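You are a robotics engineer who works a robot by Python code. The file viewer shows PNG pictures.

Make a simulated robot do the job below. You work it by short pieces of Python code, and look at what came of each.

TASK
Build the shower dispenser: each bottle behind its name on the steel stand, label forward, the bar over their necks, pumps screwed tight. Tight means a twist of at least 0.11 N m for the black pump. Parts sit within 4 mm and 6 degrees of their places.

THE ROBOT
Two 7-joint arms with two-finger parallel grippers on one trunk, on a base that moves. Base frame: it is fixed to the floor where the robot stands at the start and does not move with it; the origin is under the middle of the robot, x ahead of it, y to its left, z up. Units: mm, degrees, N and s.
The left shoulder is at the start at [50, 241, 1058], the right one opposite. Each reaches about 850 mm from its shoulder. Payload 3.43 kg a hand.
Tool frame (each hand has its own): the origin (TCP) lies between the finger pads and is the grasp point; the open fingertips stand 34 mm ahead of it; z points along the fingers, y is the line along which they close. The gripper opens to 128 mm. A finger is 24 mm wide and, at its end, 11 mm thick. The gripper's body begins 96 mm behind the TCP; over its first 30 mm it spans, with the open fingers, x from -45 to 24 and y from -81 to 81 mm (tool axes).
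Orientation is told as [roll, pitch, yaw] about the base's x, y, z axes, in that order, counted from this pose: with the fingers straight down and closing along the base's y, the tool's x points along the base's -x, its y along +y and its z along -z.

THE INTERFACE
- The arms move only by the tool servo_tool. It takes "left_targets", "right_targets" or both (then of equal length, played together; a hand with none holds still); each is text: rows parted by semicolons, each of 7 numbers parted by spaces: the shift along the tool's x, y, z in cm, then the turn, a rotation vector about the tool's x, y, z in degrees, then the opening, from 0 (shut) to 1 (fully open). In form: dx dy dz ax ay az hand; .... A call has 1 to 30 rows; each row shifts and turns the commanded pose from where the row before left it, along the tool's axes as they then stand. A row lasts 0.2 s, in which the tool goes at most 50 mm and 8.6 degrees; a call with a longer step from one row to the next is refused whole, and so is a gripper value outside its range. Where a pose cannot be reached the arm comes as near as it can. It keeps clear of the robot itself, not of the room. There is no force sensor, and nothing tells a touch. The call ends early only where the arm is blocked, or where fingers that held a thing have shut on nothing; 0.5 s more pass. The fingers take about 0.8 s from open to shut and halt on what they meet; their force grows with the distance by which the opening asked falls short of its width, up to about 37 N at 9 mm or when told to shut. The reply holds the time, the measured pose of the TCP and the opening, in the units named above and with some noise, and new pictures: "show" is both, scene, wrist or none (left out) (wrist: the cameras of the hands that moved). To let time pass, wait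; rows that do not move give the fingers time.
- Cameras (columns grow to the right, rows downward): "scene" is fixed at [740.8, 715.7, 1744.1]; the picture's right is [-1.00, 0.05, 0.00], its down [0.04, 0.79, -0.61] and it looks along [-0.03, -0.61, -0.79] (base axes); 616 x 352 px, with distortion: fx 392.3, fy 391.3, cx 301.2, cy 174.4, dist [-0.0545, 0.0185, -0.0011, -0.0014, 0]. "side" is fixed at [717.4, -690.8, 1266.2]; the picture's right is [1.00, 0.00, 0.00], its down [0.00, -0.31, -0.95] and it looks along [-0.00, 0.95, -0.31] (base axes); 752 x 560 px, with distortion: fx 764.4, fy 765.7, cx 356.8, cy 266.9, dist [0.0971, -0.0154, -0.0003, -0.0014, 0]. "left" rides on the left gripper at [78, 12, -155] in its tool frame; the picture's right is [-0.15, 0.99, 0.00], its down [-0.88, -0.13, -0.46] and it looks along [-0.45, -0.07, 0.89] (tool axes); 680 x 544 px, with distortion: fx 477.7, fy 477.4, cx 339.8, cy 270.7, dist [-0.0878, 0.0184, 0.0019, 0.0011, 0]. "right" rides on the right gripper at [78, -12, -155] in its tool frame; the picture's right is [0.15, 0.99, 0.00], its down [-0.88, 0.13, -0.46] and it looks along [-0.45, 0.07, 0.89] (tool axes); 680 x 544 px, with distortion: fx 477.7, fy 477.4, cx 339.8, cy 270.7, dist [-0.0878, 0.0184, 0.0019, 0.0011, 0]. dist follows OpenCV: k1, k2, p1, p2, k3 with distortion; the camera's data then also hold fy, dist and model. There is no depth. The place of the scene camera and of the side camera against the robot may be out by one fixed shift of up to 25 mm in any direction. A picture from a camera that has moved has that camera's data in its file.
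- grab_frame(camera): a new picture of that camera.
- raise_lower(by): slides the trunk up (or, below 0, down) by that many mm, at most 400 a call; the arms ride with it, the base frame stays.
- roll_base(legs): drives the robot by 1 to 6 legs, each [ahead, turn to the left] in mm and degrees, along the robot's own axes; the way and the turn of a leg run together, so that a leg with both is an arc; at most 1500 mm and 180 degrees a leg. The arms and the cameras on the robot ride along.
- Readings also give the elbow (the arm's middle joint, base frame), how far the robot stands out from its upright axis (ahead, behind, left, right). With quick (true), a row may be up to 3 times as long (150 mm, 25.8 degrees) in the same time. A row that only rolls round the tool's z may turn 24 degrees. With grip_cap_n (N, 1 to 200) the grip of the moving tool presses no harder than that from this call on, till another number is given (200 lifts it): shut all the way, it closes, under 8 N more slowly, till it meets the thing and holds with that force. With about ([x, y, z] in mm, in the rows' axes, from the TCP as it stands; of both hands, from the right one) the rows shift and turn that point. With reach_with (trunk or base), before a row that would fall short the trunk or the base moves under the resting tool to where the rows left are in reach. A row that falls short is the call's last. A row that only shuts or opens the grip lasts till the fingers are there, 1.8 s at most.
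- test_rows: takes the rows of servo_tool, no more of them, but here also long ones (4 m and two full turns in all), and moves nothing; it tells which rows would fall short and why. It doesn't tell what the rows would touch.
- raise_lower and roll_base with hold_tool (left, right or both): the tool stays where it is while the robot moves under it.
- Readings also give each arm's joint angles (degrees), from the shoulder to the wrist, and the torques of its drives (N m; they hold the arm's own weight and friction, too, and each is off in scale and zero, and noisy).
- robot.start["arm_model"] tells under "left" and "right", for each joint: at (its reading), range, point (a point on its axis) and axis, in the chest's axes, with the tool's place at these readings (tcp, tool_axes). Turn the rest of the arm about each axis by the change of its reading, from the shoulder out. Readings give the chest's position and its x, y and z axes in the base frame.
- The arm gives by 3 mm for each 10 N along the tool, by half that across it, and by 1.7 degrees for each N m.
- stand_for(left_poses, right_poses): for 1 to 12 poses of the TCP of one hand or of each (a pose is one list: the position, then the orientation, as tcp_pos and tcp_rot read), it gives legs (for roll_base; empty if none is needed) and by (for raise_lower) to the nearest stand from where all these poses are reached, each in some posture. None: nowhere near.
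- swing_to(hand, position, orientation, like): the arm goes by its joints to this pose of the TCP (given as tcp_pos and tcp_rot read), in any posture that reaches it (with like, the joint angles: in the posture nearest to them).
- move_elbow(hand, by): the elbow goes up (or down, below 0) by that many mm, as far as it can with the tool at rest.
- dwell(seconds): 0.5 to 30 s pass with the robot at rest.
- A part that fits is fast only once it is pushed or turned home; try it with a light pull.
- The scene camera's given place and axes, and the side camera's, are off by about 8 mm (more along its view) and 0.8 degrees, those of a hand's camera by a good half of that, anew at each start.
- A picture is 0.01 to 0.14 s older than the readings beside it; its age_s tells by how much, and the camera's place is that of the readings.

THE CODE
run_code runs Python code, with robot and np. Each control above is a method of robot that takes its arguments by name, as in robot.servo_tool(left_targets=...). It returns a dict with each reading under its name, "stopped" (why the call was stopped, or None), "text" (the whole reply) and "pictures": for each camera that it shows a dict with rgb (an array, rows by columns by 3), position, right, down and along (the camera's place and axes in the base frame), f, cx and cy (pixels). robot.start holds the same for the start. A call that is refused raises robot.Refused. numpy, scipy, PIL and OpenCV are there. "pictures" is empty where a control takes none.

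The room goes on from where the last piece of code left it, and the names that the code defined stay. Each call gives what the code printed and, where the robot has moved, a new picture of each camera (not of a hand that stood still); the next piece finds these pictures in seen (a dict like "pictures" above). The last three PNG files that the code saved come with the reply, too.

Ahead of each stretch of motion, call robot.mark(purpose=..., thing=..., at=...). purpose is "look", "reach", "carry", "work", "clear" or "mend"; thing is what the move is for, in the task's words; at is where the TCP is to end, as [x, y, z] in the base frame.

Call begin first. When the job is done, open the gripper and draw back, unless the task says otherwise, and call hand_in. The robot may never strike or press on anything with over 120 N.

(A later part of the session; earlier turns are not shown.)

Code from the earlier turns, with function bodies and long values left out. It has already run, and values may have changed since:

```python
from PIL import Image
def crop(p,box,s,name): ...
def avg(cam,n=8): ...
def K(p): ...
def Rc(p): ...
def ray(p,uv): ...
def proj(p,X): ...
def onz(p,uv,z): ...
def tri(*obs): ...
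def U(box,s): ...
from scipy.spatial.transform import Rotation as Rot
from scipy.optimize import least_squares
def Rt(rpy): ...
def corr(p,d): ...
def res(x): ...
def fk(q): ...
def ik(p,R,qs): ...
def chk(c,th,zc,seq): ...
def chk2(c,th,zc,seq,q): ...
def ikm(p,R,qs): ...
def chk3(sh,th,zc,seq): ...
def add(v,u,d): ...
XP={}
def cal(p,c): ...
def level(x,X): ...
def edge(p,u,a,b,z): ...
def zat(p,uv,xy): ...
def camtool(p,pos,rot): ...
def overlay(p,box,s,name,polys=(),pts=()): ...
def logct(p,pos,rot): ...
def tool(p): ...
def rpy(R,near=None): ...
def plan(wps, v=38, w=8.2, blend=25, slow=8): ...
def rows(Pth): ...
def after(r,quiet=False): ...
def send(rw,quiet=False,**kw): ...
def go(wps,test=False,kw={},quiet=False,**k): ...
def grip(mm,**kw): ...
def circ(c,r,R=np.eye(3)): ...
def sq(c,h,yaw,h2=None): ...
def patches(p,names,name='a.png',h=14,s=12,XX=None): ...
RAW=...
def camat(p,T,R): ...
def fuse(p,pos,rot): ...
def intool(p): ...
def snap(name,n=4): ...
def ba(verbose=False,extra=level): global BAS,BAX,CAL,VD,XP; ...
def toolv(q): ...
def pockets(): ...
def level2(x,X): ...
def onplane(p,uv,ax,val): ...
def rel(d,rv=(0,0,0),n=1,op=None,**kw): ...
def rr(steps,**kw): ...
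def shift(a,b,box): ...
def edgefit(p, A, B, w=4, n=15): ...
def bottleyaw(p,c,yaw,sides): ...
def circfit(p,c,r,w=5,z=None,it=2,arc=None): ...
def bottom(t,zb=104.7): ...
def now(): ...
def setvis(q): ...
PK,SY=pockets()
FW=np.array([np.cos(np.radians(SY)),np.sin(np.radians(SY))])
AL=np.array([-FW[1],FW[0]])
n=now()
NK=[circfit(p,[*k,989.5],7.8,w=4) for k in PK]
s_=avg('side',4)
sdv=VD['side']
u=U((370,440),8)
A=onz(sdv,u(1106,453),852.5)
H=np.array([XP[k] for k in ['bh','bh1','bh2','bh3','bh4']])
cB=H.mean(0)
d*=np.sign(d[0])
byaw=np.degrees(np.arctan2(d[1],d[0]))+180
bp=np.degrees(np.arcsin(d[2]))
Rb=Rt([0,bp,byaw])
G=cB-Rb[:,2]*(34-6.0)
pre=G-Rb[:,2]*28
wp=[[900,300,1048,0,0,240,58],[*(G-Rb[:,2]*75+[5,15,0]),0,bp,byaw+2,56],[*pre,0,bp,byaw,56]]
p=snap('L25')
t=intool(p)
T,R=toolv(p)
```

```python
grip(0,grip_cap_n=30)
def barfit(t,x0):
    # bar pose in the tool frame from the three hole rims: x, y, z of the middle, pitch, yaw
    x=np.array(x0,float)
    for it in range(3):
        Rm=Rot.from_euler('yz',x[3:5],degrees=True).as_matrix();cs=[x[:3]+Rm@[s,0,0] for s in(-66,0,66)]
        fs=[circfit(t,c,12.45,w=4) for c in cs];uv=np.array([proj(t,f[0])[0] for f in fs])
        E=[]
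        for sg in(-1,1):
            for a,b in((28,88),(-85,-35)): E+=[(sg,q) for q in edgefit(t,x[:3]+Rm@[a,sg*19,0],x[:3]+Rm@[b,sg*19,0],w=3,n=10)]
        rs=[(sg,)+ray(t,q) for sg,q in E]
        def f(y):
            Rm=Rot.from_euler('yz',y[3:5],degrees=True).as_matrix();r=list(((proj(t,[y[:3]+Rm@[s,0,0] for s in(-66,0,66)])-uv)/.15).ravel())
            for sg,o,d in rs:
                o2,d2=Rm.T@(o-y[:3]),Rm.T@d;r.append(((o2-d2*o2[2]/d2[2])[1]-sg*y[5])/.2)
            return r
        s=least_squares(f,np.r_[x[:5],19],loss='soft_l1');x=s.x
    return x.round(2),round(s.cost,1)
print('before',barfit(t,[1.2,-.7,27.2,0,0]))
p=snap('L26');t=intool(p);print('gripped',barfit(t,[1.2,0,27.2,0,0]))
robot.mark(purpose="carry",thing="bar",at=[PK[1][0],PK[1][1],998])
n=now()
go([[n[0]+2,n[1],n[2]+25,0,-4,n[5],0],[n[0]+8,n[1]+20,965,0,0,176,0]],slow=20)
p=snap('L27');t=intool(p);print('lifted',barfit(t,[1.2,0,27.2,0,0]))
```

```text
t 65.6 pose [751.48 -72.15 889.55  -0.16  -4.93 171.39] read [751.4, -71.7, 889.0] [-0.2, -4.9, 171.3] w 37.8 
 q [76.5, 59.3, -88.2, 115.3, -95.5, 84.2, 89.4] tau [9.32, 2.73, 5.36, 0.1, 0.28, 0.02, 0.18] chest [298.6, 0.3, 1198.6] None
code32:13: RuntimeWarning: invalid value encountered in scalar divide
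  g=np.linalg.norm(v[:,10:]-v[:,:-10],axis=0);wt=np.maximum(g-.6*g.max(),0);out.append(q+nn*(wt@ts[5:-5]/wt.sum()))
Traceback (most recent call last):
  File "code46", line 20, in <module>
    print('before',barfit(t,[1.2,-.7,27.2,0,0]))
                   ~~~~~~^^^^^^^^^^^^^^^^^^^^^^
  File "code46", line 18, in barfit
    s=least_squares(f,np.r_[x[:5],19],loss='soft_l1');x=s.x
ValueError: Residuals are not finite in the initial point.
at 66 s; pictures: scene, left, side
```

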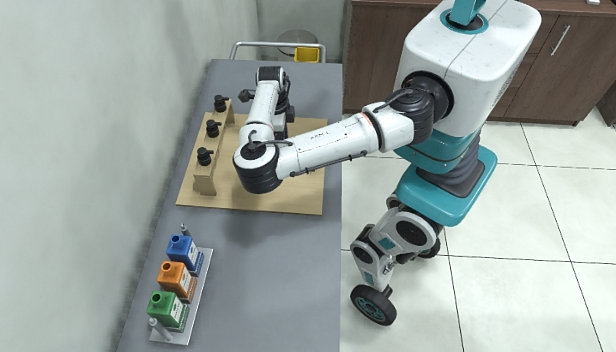

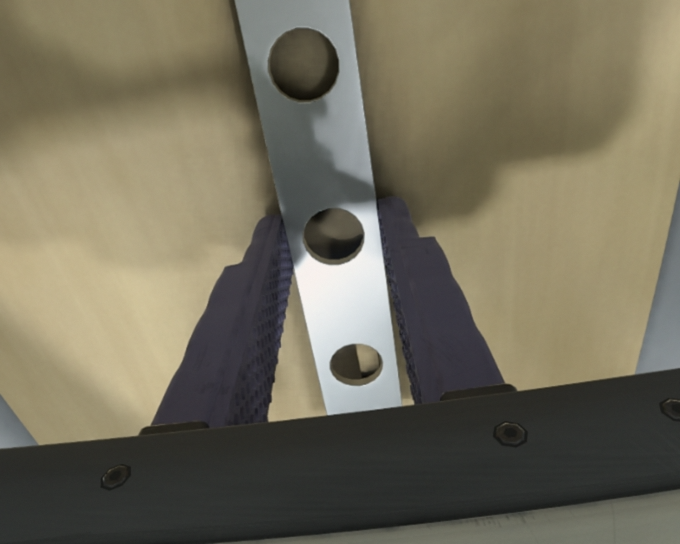

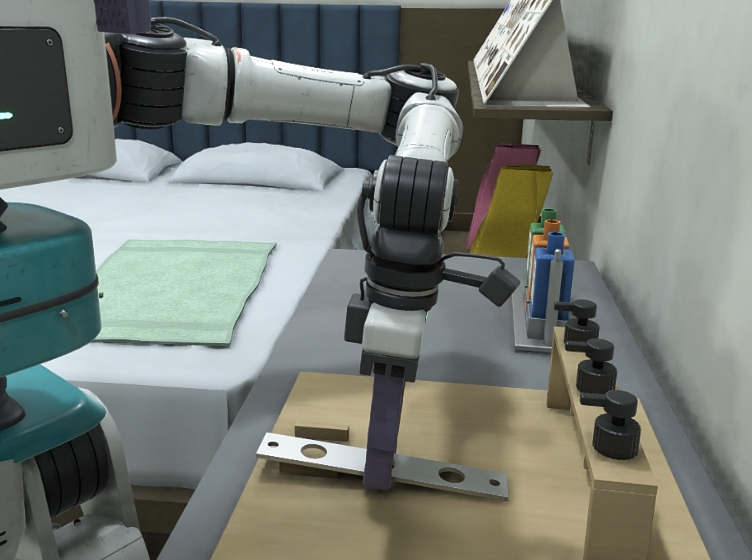

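```python
edgefit0=edgefit
def edgefit(*a,**k):
    with np.errstate(all='ignore'): o=edgefit0(*a,**k)
    return o[np.isfinite(o).all(1)&(o[:,1]>4)]
p=snap('L26');t=intool(p);print('gripped',barfit(t,[1.2,0,27.2,0,0]))
robot.mark(purpose="carry",thing="bar",at=[PK[1][0],PK[1][1],998])
n=now()
go([[n[0]+2,n[1],n[2]+25,0,-4,n[5],0],[n[0]+8,n[1]+20,965,0,0,176,0]],slow=20)
p=snap('L27');t=intool(p);print('lifted',barfit(t,[1.2,0,27.2,0,0]))
```

```text
gripped (array([ 1.48,  0.11, 25.71,  0.52, -0.09, 18.71]), np.float64(4.9))
t 66.9 pose [759.85 -51.32 963.97   0.29  -0.35 176.36] read [759.3, -50.0, 963.8] [0.3, -0.4, 176.4] w 37.8 
 q [85.3, 65.1, -84.5, 122.8, -90.7, 91.8, 95.9] tau [9.93, 1.21, 6.16, -0.92, 0.24, 0.18, 0.18] chest [298.8, 0.3, 1198.5] None
lifted (array([ 1.23,  0.1 , 26.41,  0.43, -0.06, 18.63]), np.float64(5.5))
at 67 s; pictures: scene, left, side
```

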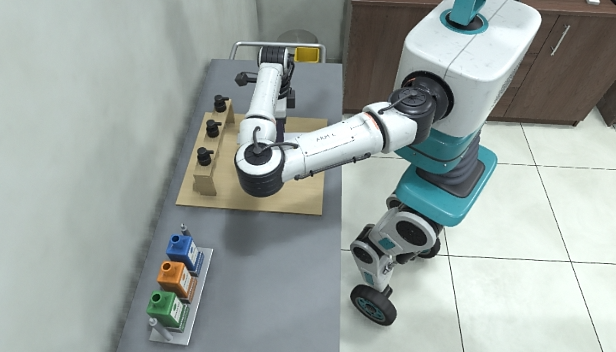

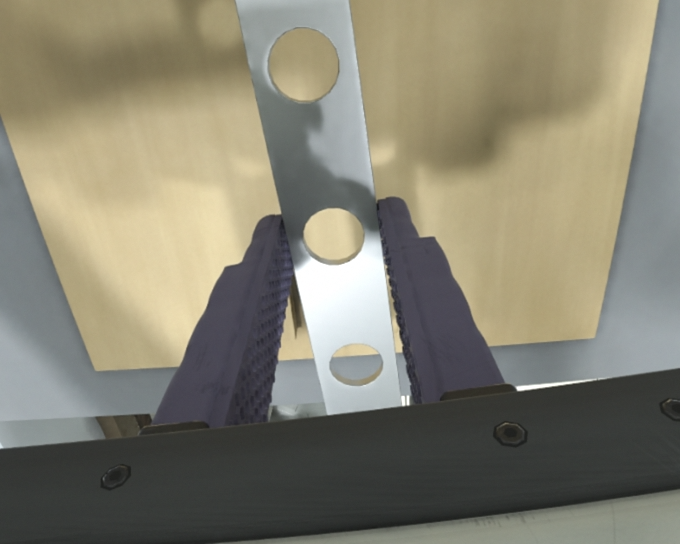

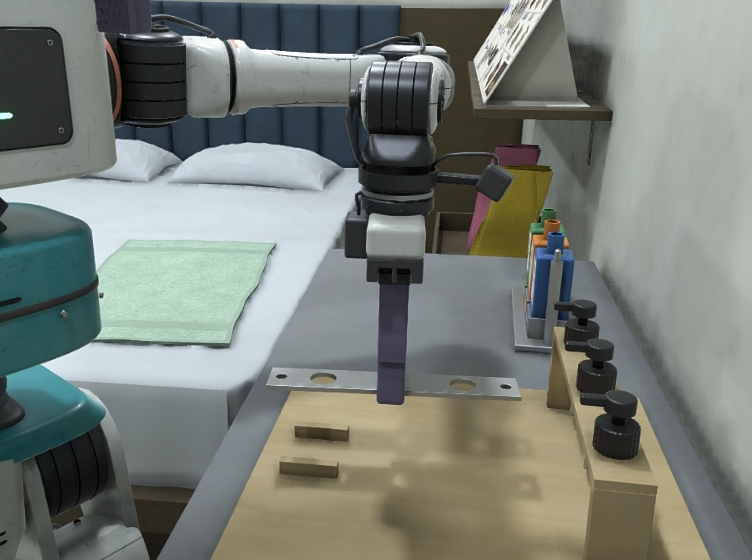

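```python
n=now();e=PK[1]-AL*1.1
wp=[[785,50,1045,0,0,200,0],[*(e-FW*45-AL*25),1048,0,0,256,0],[*e,1042,0,0,270+SY,0],[*e,1030,0,0,270+SY,0]]
go(wp,test=True,blend=40);go(wp,blend=40)
p=snap('L28');t=intool(p);B=barfit(t,[1.2,0,26.8,0,0]);print(B)
T,R=toolv(p)
overlay(p,(220,10,440,410),3,'a.png',[circ([*k,989.7],7.8) for k in PK])
crop(avg('side',4),(500,160,600,290),9,'b.png')
for k in PK:
    X=R.T@(np.r_[k,989.7]-T);print(X.round(2))
```

```text
16 every row is in reach
t 70.5 pose [1004.28  337.37 1033.69    0.31    0.14  260.17] read [1003.4, 336.8, 1033.9] [0.3, 0.1, -99.9] w 37.8 
 q [88.7, 92.3, -73.9, 61.9, -97.3, 102.8, 91.0] tau [5.04, 0.76, 5.61, -0.31, 0.09, 0.06, 0.17] chest [298.8, -0.3, 1198.6] None
(array([ 1.23,  0.05, 26.66,  0.07, -0.11, 18.71]), np.float64(2.4))
[-63.47  -2.1   43.82]
[ 2.58 -2.15 43.99]
[68.64 -2.21 44.15]
at 70 s; pictures: scene, left, side, a.png, b.png
```

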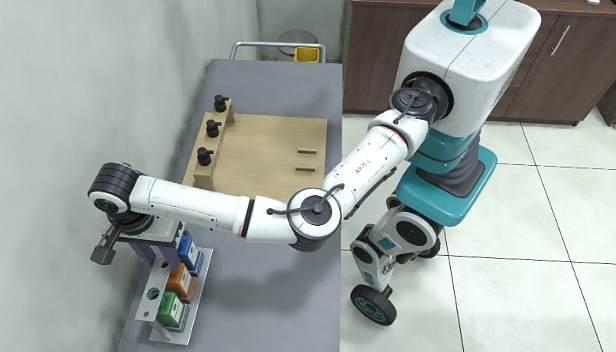

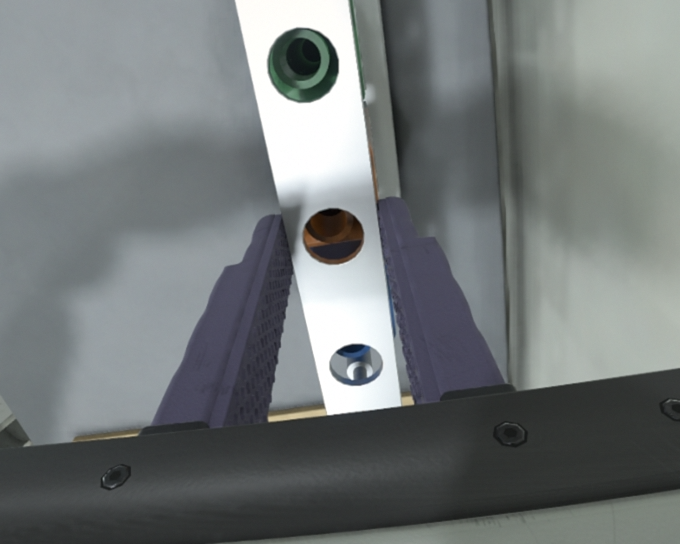

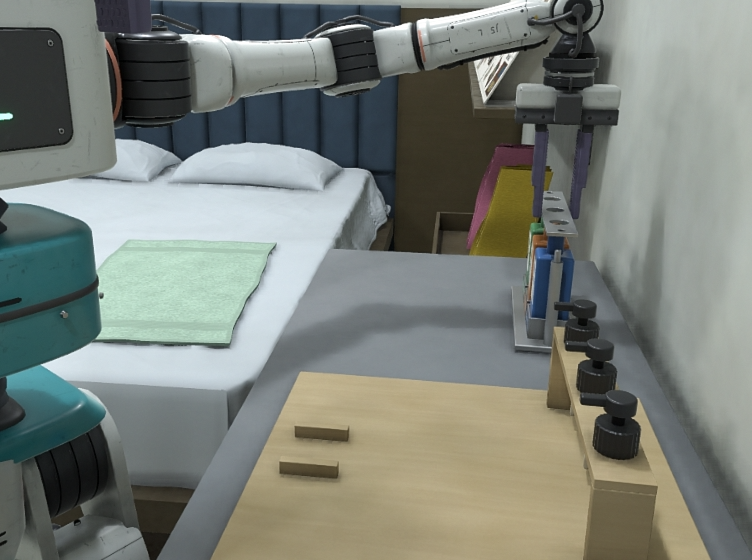

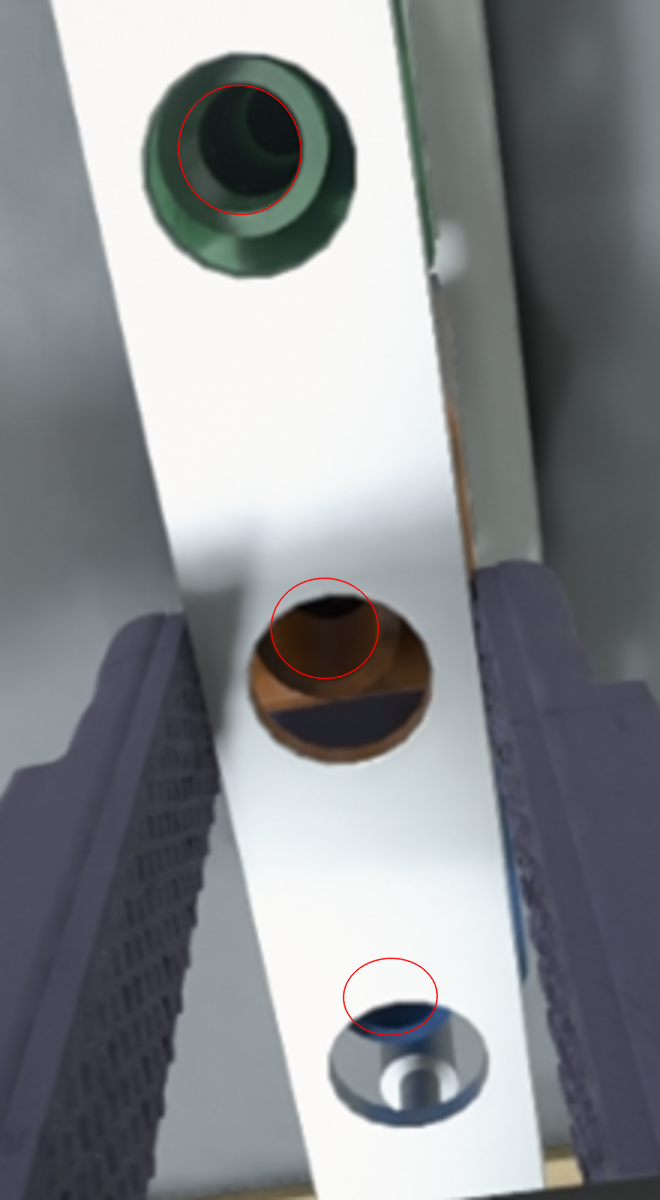

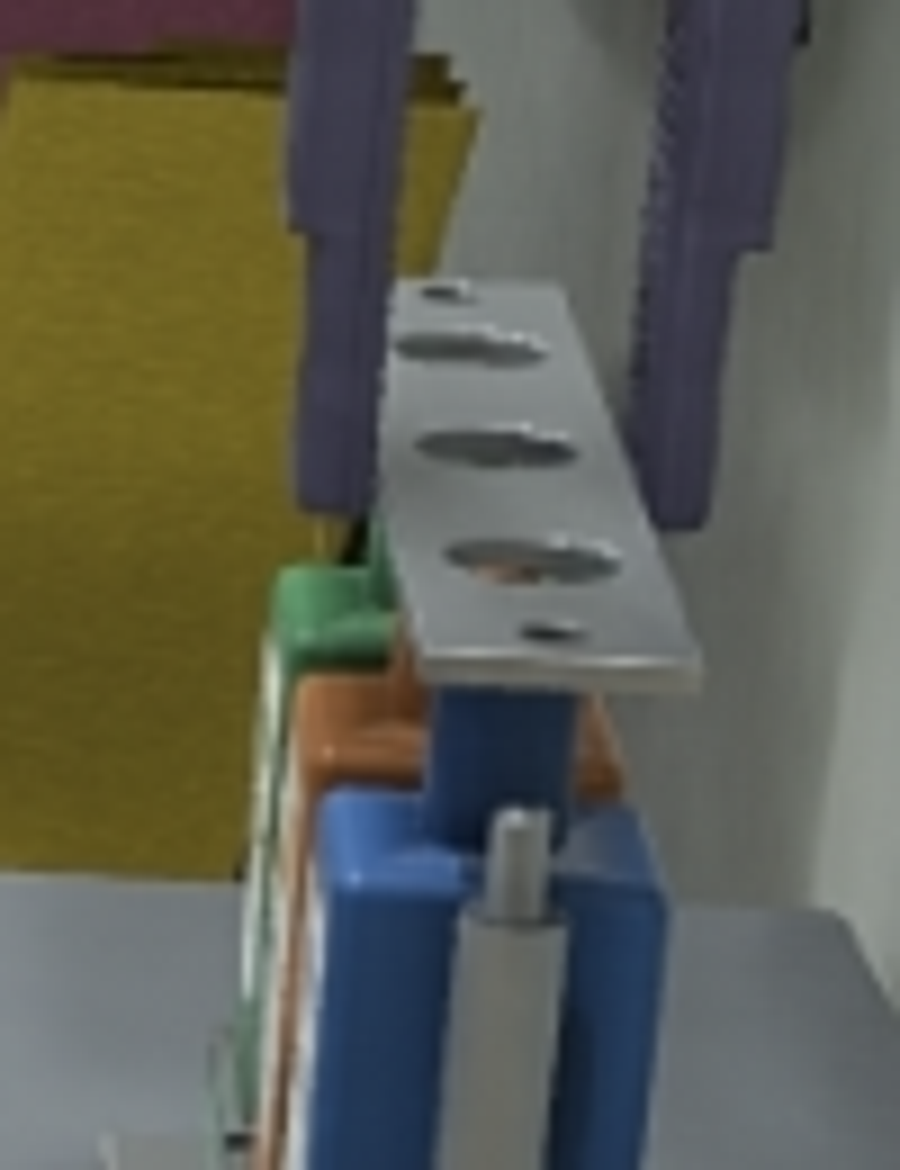

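```python
c=circfit(t,[68.6,-2.2,44.1],7.75,w=2.5);print(c)
d=c[0][:2]-[67.25,-.07]
if abs(d-[1.4,-2.15]).max()>1: d=np.array([1.4,-2.15])
rr([[d[0]*.7,d[1]*.7,6],[d[0]*.3,d[1]*.3,4.3]])
p=snap('L29');t=intool(p);T,R=toolv(p);dz=T[2]-989.7
print(circfit(t,[67.25,0,dz],7.75,w=3),circfit(t,[1.25,0,dz],7.75,w=3,arc=lambda a:50<a<310),circfit(t,[-64.8,0.2,dz],7.75,w=3,arc=lambda a:80<a<280))
def holes(t,dz,name='a.png',rs=(7.75,11)):
    ims=[]
    for x,y in[(67.25,-.07),(1.23,.05),(-64.8,.17)]:
        c=np.round(proj(t,[x,y,26.7])[0]).astype(int);overlay(t,(c[0]-42,c[1]-42,c[0]+42,c[1]+42),6,'tmp.jpg',[circ([x,y,dz],r) for r in rs]);ims.append(np.array(Image.open('tmp.jpg')))
    Image.fromarray(np.hstack(ims)).save(name)
holes(t,dz)
```

```text
(array([68.83, -2.02, 44.1 ]), np.float64(7.84), 0.04)
t 71.4 pose [1001.8   338.93 1021.74    0.17    0.16  260.19] read [1001.2, 339.8, 1022.1] [0.2, 0.1, -99.9] w 37.8 
 q [87.3, 93.3, -75.3, 62.9, -95.7, 100.6, 91.2] tau [4.66, 1.31, 5.64, -0.46, 0.07, -0.04, 0.21] chest [298.7, -0.3, 1198.6] None
(array([67.42,  0.34, 32.04]), np.float64(7.8), 0.02) (array([ 1.09,  0.34, 32.04]), np.float64(7.78), 0.04) (array([-63.3 ,   1.05,  32.04]), np.float64(7.76), 0.02)
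at 71 s; pictures: scene, left, side, a.png
```

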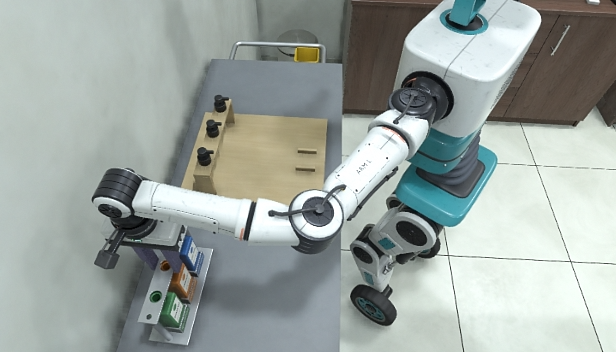

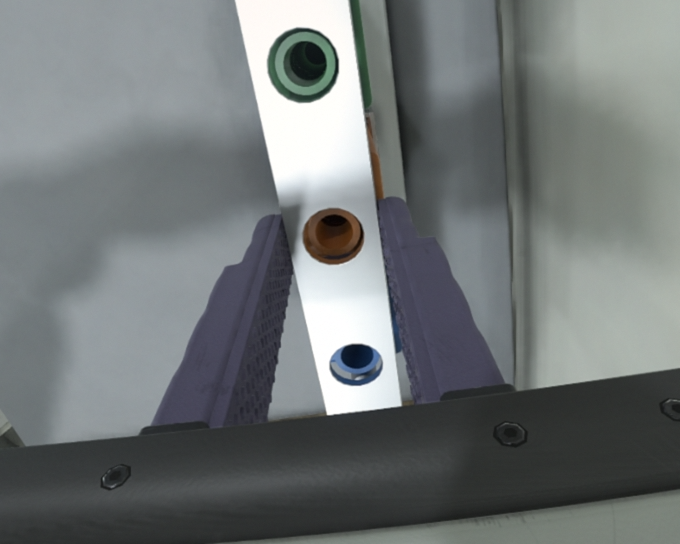

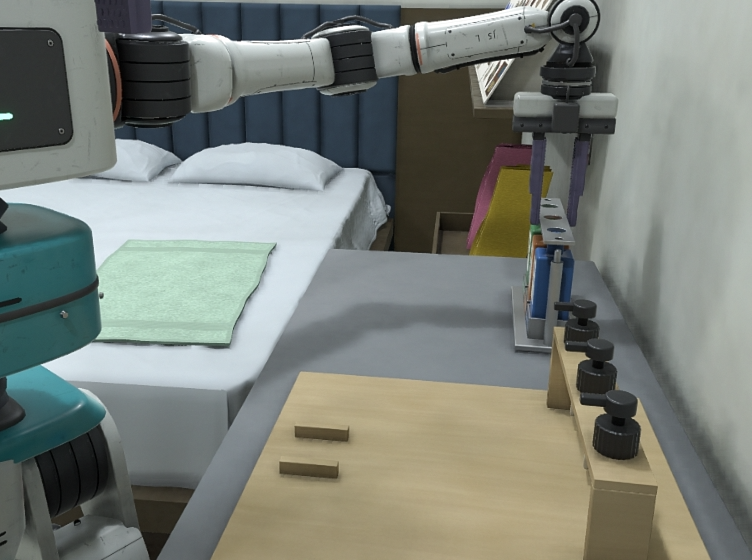

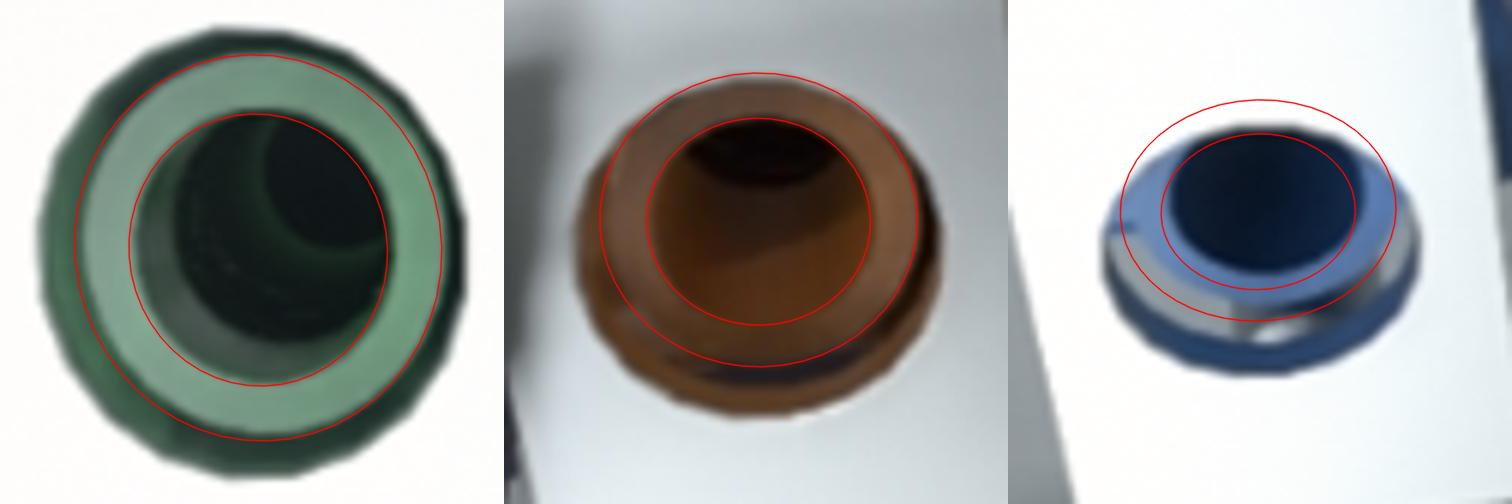

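```python
rr([[.6,.5,0],[0,0,2],[0,0,3],[0,0,3.5]])
p=snap('L30');t=intool(p);T,R=toolv(p);dz=T[2]-989.7
print(circfit(t,[67.25,0,dz],7.75,w=3),circfit(t,[1.25,0,dz],7.75,w=3),circfit(t,[-64,0.2,dz],7.75,w=3))
holes(t,dz)
print('bar shift',shift({'rgb':RAW['L29'][0]['rgb']},p,(235,105,345,200)))
crop(avg('side',4),(500,170,600,290),9,'b.png')
```

```text
t 72.5 pose [1002.12  340.1  1011.96    0.17    0.11  260.2 ] read [1001.6, 341.0, 1011.6] [0.2, 0.1, -99.9] w 37.8 
 q [86.3, 93.6, -76.3, 62.7, -94.6, 98.8, 91.0] tau [4.6, 1.58, 5.77, -0.62, 0.14, 0.02, 0.22] chest [298.9, -0.3, 1198.6] None
(array([65.6 ,  0.24, 22.26]), np.float64(7.77), 0.02) (array([-0.16,  0.2 , 22.26]), np.float64(7.78), 0.03) (array([-64.86,   0.86,  22.26]), np.float64(7.72), 0.03)
bar shift (array([-0.22,  0.17]), 1.0)
at 73 s; pictures: scene, left, side, a.png, b.png
```

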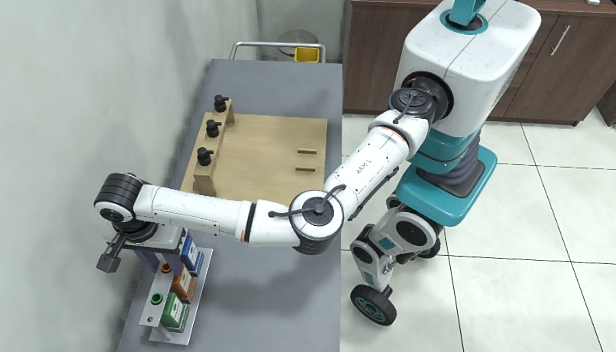

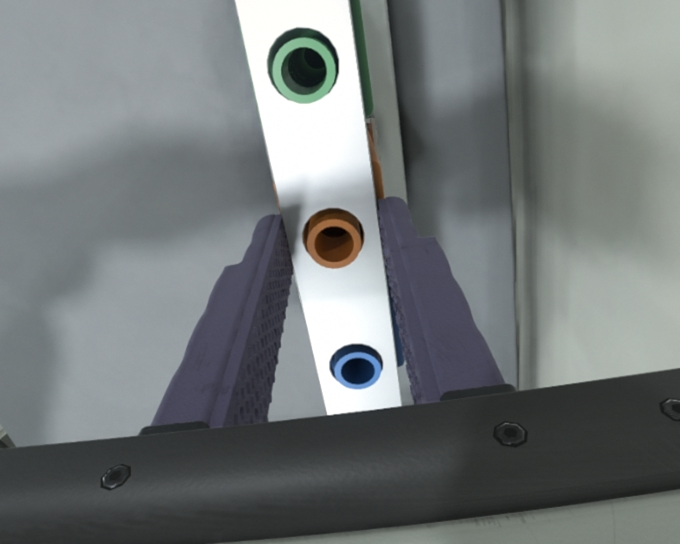

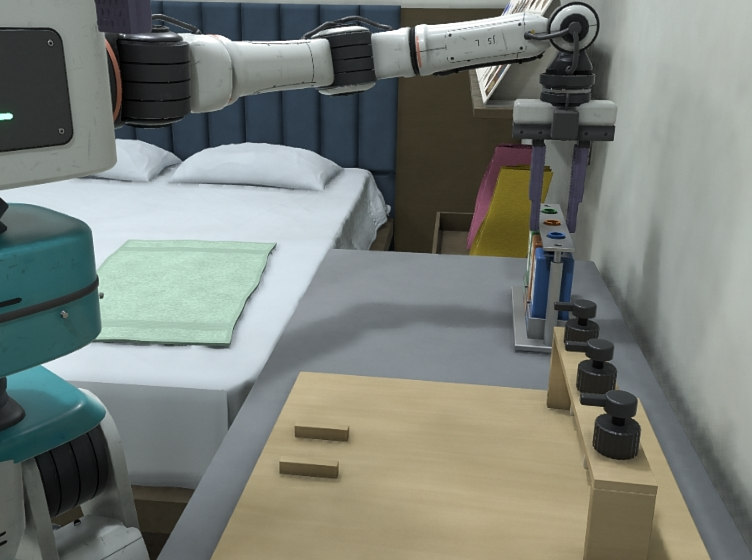

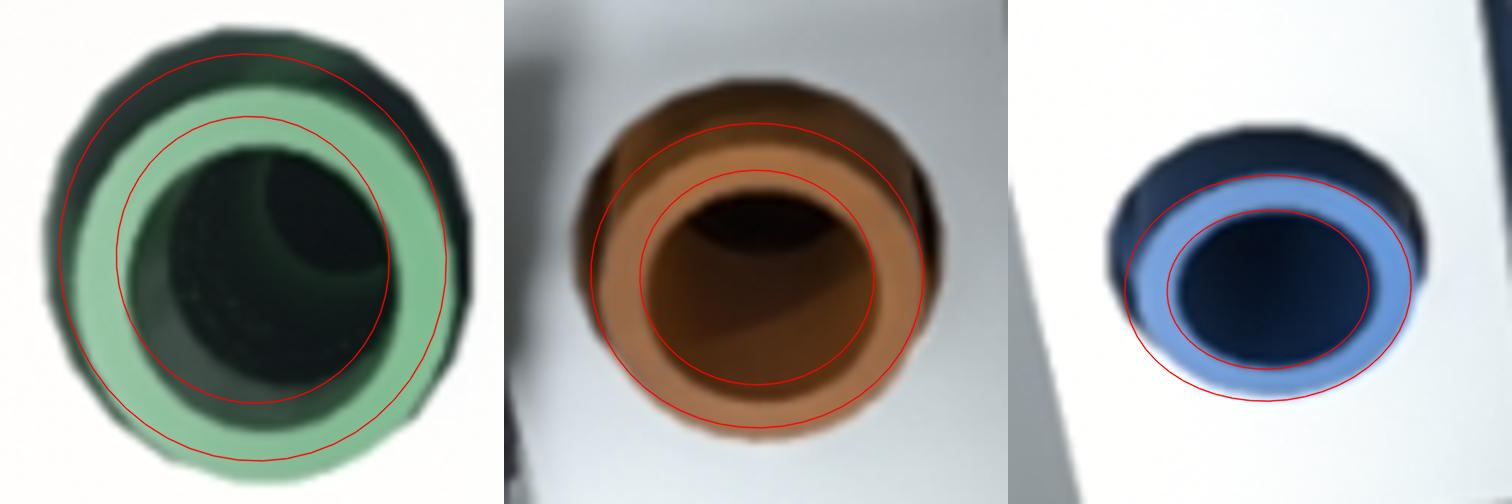

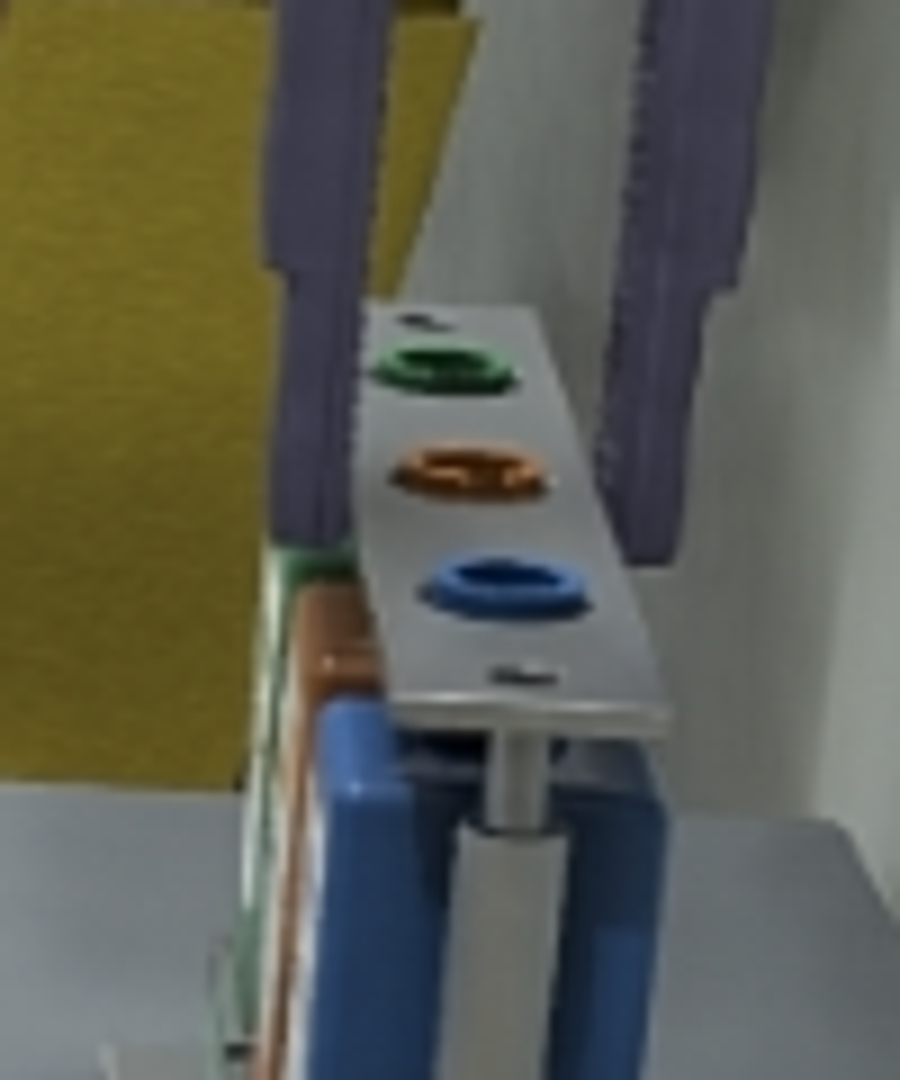

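```python
rr([[-1.0,.15,.5],[0,0,2],[0,0,3.5],[0,0,4],[0,0,2.5],[0,0,1.3]])
p=snap('L31');t=intool(p);T,R=toolv(p);dz=T[2]-989.7
print(circfit(t,[67,0,dz],7.75,w=3),circfit(t,[1,0,dz],7.75,w=3),circfit(t,[-64,0.5,dz],7.75,w=3))
print('bar shift',shift({'rgb':RAW['L30'][0]['rgb']},p,(235,115,345,200)))
crop(avg('side',4),(500,170,600,290),9,'b.png')
```

```text
t 74.0 pose [1002.49  338.79  998.68    0.2     0.04  260.12] read [1002.2, 338.8, 999.3] [0.2, 0.0, -99.9] w 37.8 
 q [84.7, 93.9, -77.8, 63.1, -92.9, 96.1, 91.4] tau [3.73, 2.4, 5.34, -0.23, 0.07, -0.06, 0.31] chest [298.6, -0.4, 1198.7] None
(array([67.2 , -0.34,  8.98]), np.float64(7.79), 0.02) (array([ 1.24, -0.41,  8.98]), np.float64(7.76), 0.03) (array([-63.14,   0.35,   8.98]), np.float64(7.71), 0.04)
bar shift (array([-3.74, -4.95]), 0.975)
at 74 s; pictures: scene, left, side, b.png
```

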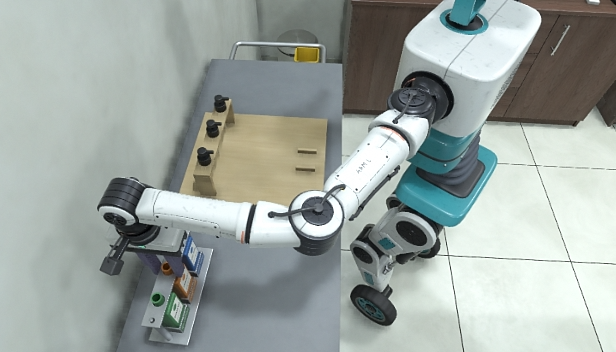

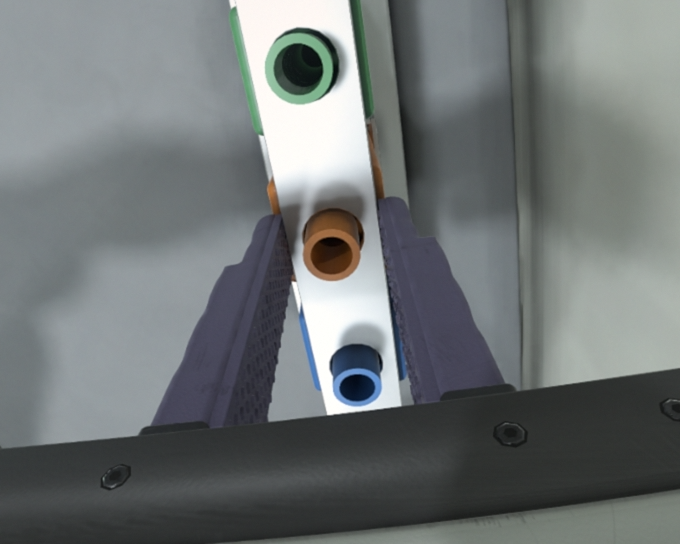

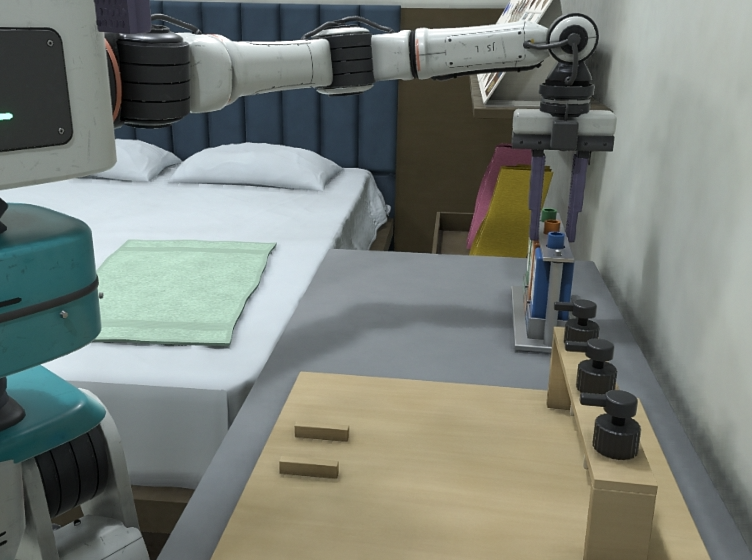

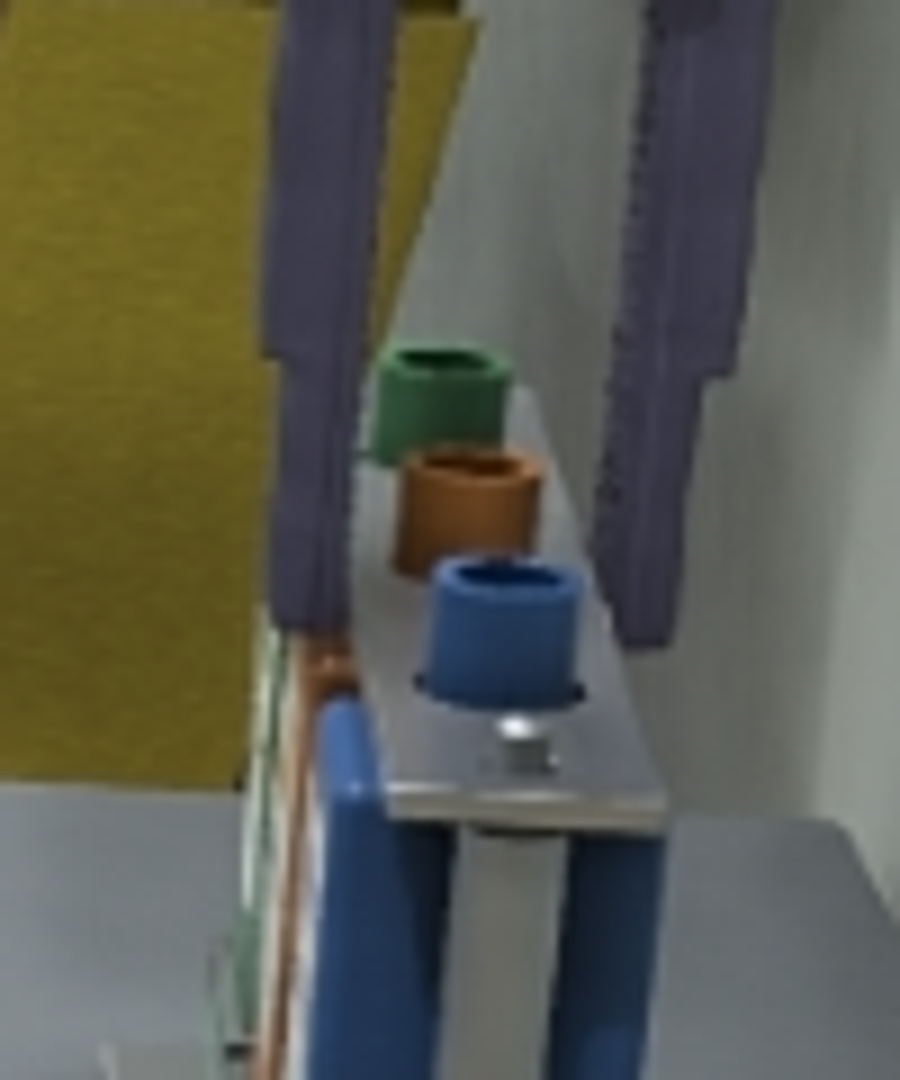

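```python
n=now()
robot.mark(purpose="clear",thing="bar",at=[n[0],n[1],1045])
rr([[0,0,.9],[0,0,0,0,0,0,42],[0,0,0,0,0,0,50],[0,0,-8,0,0,0,54],[0,0,-22],[0,0,-16]])
p=snap('L32');t=intool(p);T,R=toolv(p)
NK=[circfit(p,[*k,989.7],7.75,w=4) for k in PK];print(NK)
s_=avg('side',4);crop(s_,(500,170,600,290),9,'b.png')
q=cal(fuse(*RAW['L17']),'left');crop(q,(70,110,210,230),8,'a.png');print(circfit(q,XP['p3']-[0,0,1],11.5,w=3),XP['p3'],XP['p2'],XP['p1'],XP['rk2'])
```

```text
t 76.2 pose [1003.36  339.84 1045.01    0.41    0.13  260.18] read [1002.9, 339.6, 1045.3] [0.4, 0.1, -99.8] w 53.8 
 q [88.1, 92.0, -70.8, 61.3, -98.6, 104.8, 90.4] tau [4.12, 1.9, 4.49, 0.13, 0.12, 0.01, 0.24] chest [298.5, -0.4, 1198.6] None
[(array([992.85, 277.25, 989.7 ]), np.float64(7.7), 0.05), (array([1004.5 ,  340.52,  989.7 ]), np.float64(7.76), 0.03), (array([1014.37,  406.26,  989.7 ]), np.float64(7.8), 0.02)]
(array([958.26,  26.93, 986.16]), np.float64(11.5), 0.18) [957.86569148  25.74866233 987.16182529] [943.36297793 -73.38205679 987.11739852] [ 929.11048885 -172.35001889  987.2159322 ] [942.94198068  72.65106967 941.06883642]
at 76 s; pictures: scene, left, side, b.png, a.png
```

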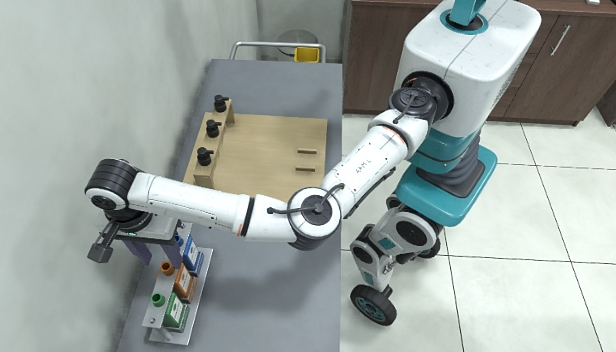

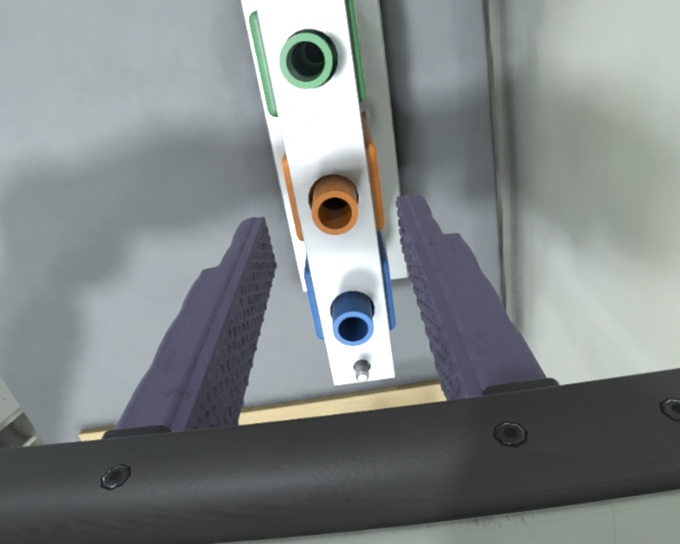

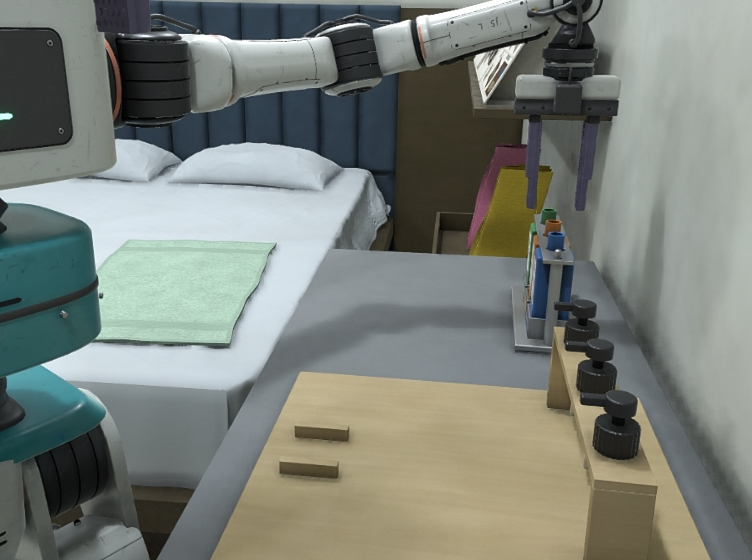

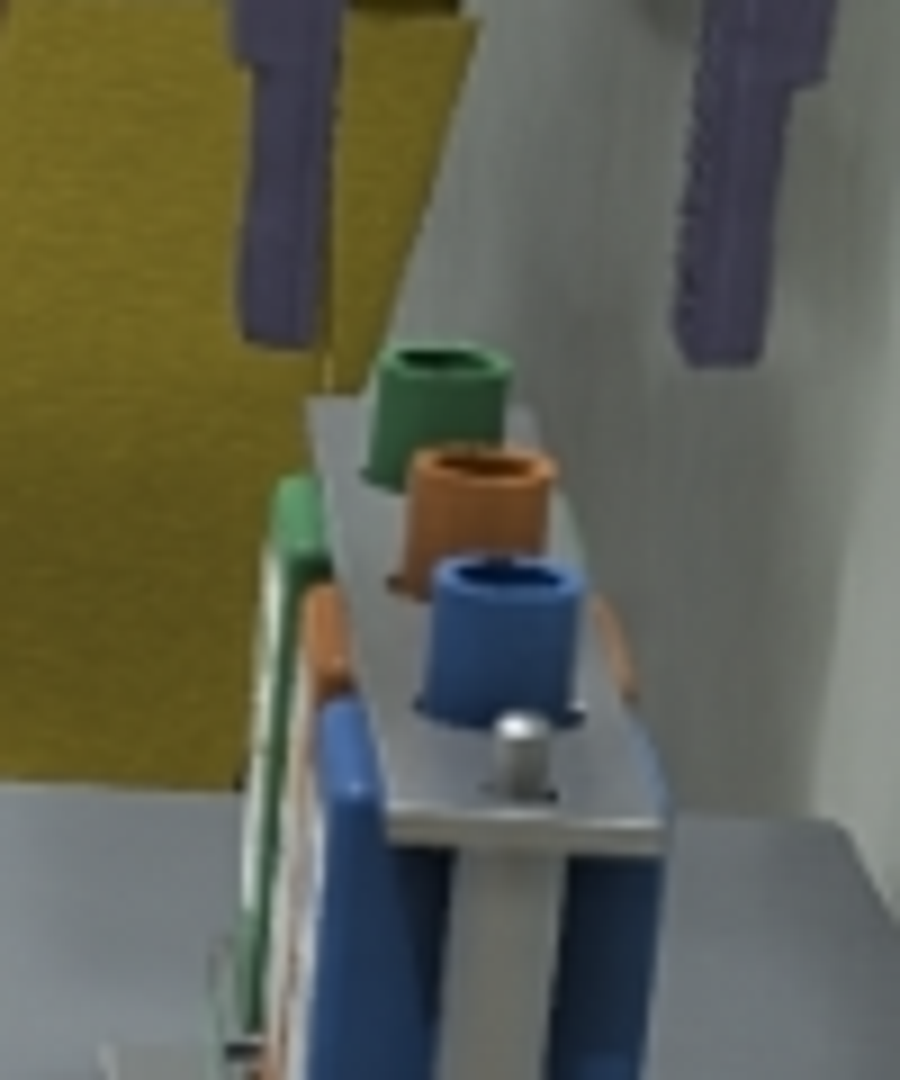

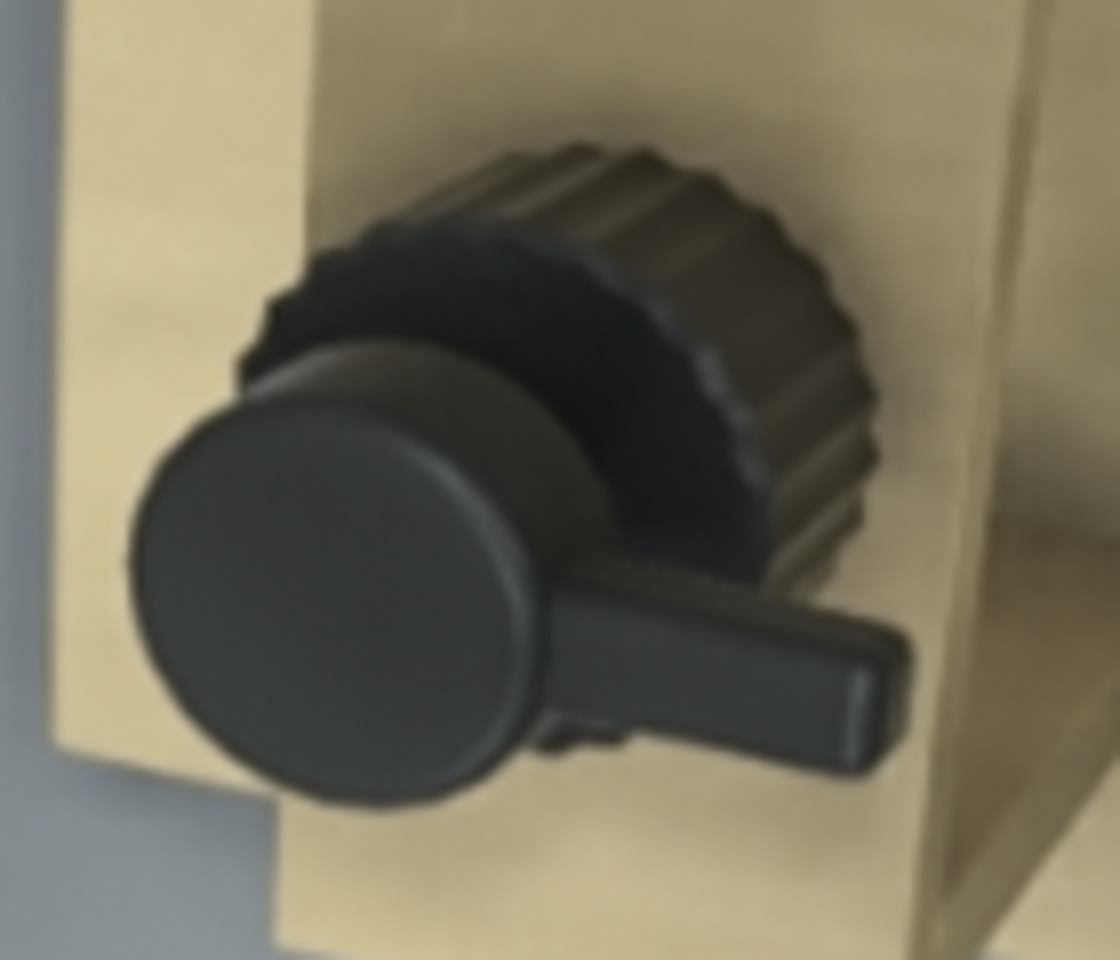

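```python
u=U((70,110),8);A=onz(q,u(868,712),985);print('nozzle',A,np.linalg.norm(A[:2]-[958.26,26.93]),np.degrees(np.arctan2(A[1]-26.93,A[0]-958.26)))
u=U((500,170),9);print('bar top near/far',zat(VD['side'],u(525,819),XP['postN'][:2]-AL*11.3),zat(VD['side'],u(335,397),XP['postF'][:2]+AL*11.3-FW*14))
pp=XP['p3']
robot.mark(purpose="reach",thing="black pump for the SHAMPOO bottle",at=[pp[0],pp[1],981])
wp=[[985,200,1052,0,0,222,54],[pp[0]+2,pp[1]+15,1050,0,0,174,54],[pp[0],pp[1],1030,0,0,171.7,54]]
go(wp,test=True);go(wp)
p=snap('L33');t=intool(p);T,R=toolv(p)
c=circfit(p,pp-[0,0,1],11.5,w=4);print(c)
overlay(p,(260,140,410,300),7,'a.png',[circ(c[0],c[1]),circ([*c[0][:2],962],17),circ([*c[0][:2],941.5],17)])
```

```text
nozzle [929.17345063  30.51182353 985.        ] 29.306258954773746 172.97973278794882
bar top near/far [983.18487685 224.68344079 968.59798808] [1009.09769603  458.37459654  969.74118841]
14 every row is in reach
t 79.5 pose [ 957.47   26.02 1029.51   -0.13   -0.07  171.48] read [957.3, 26.2, 1029.6] [-0.1, -0.1, 171.5] w 53.8 
 q [87.7, 68.0, -75.1, 84.4, -92.1, 102.8, 49.6] tau [10.2, 1.72, 5.75, -0.34, 0.16, -0.03, 0.24] chest [299.2, -0.1, 1201.1] None
(array([958.34,  26.13, 986.16]), np.float64(11.9), 0.05)
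at 80 s; pictures: scene, left, side, a.png
```

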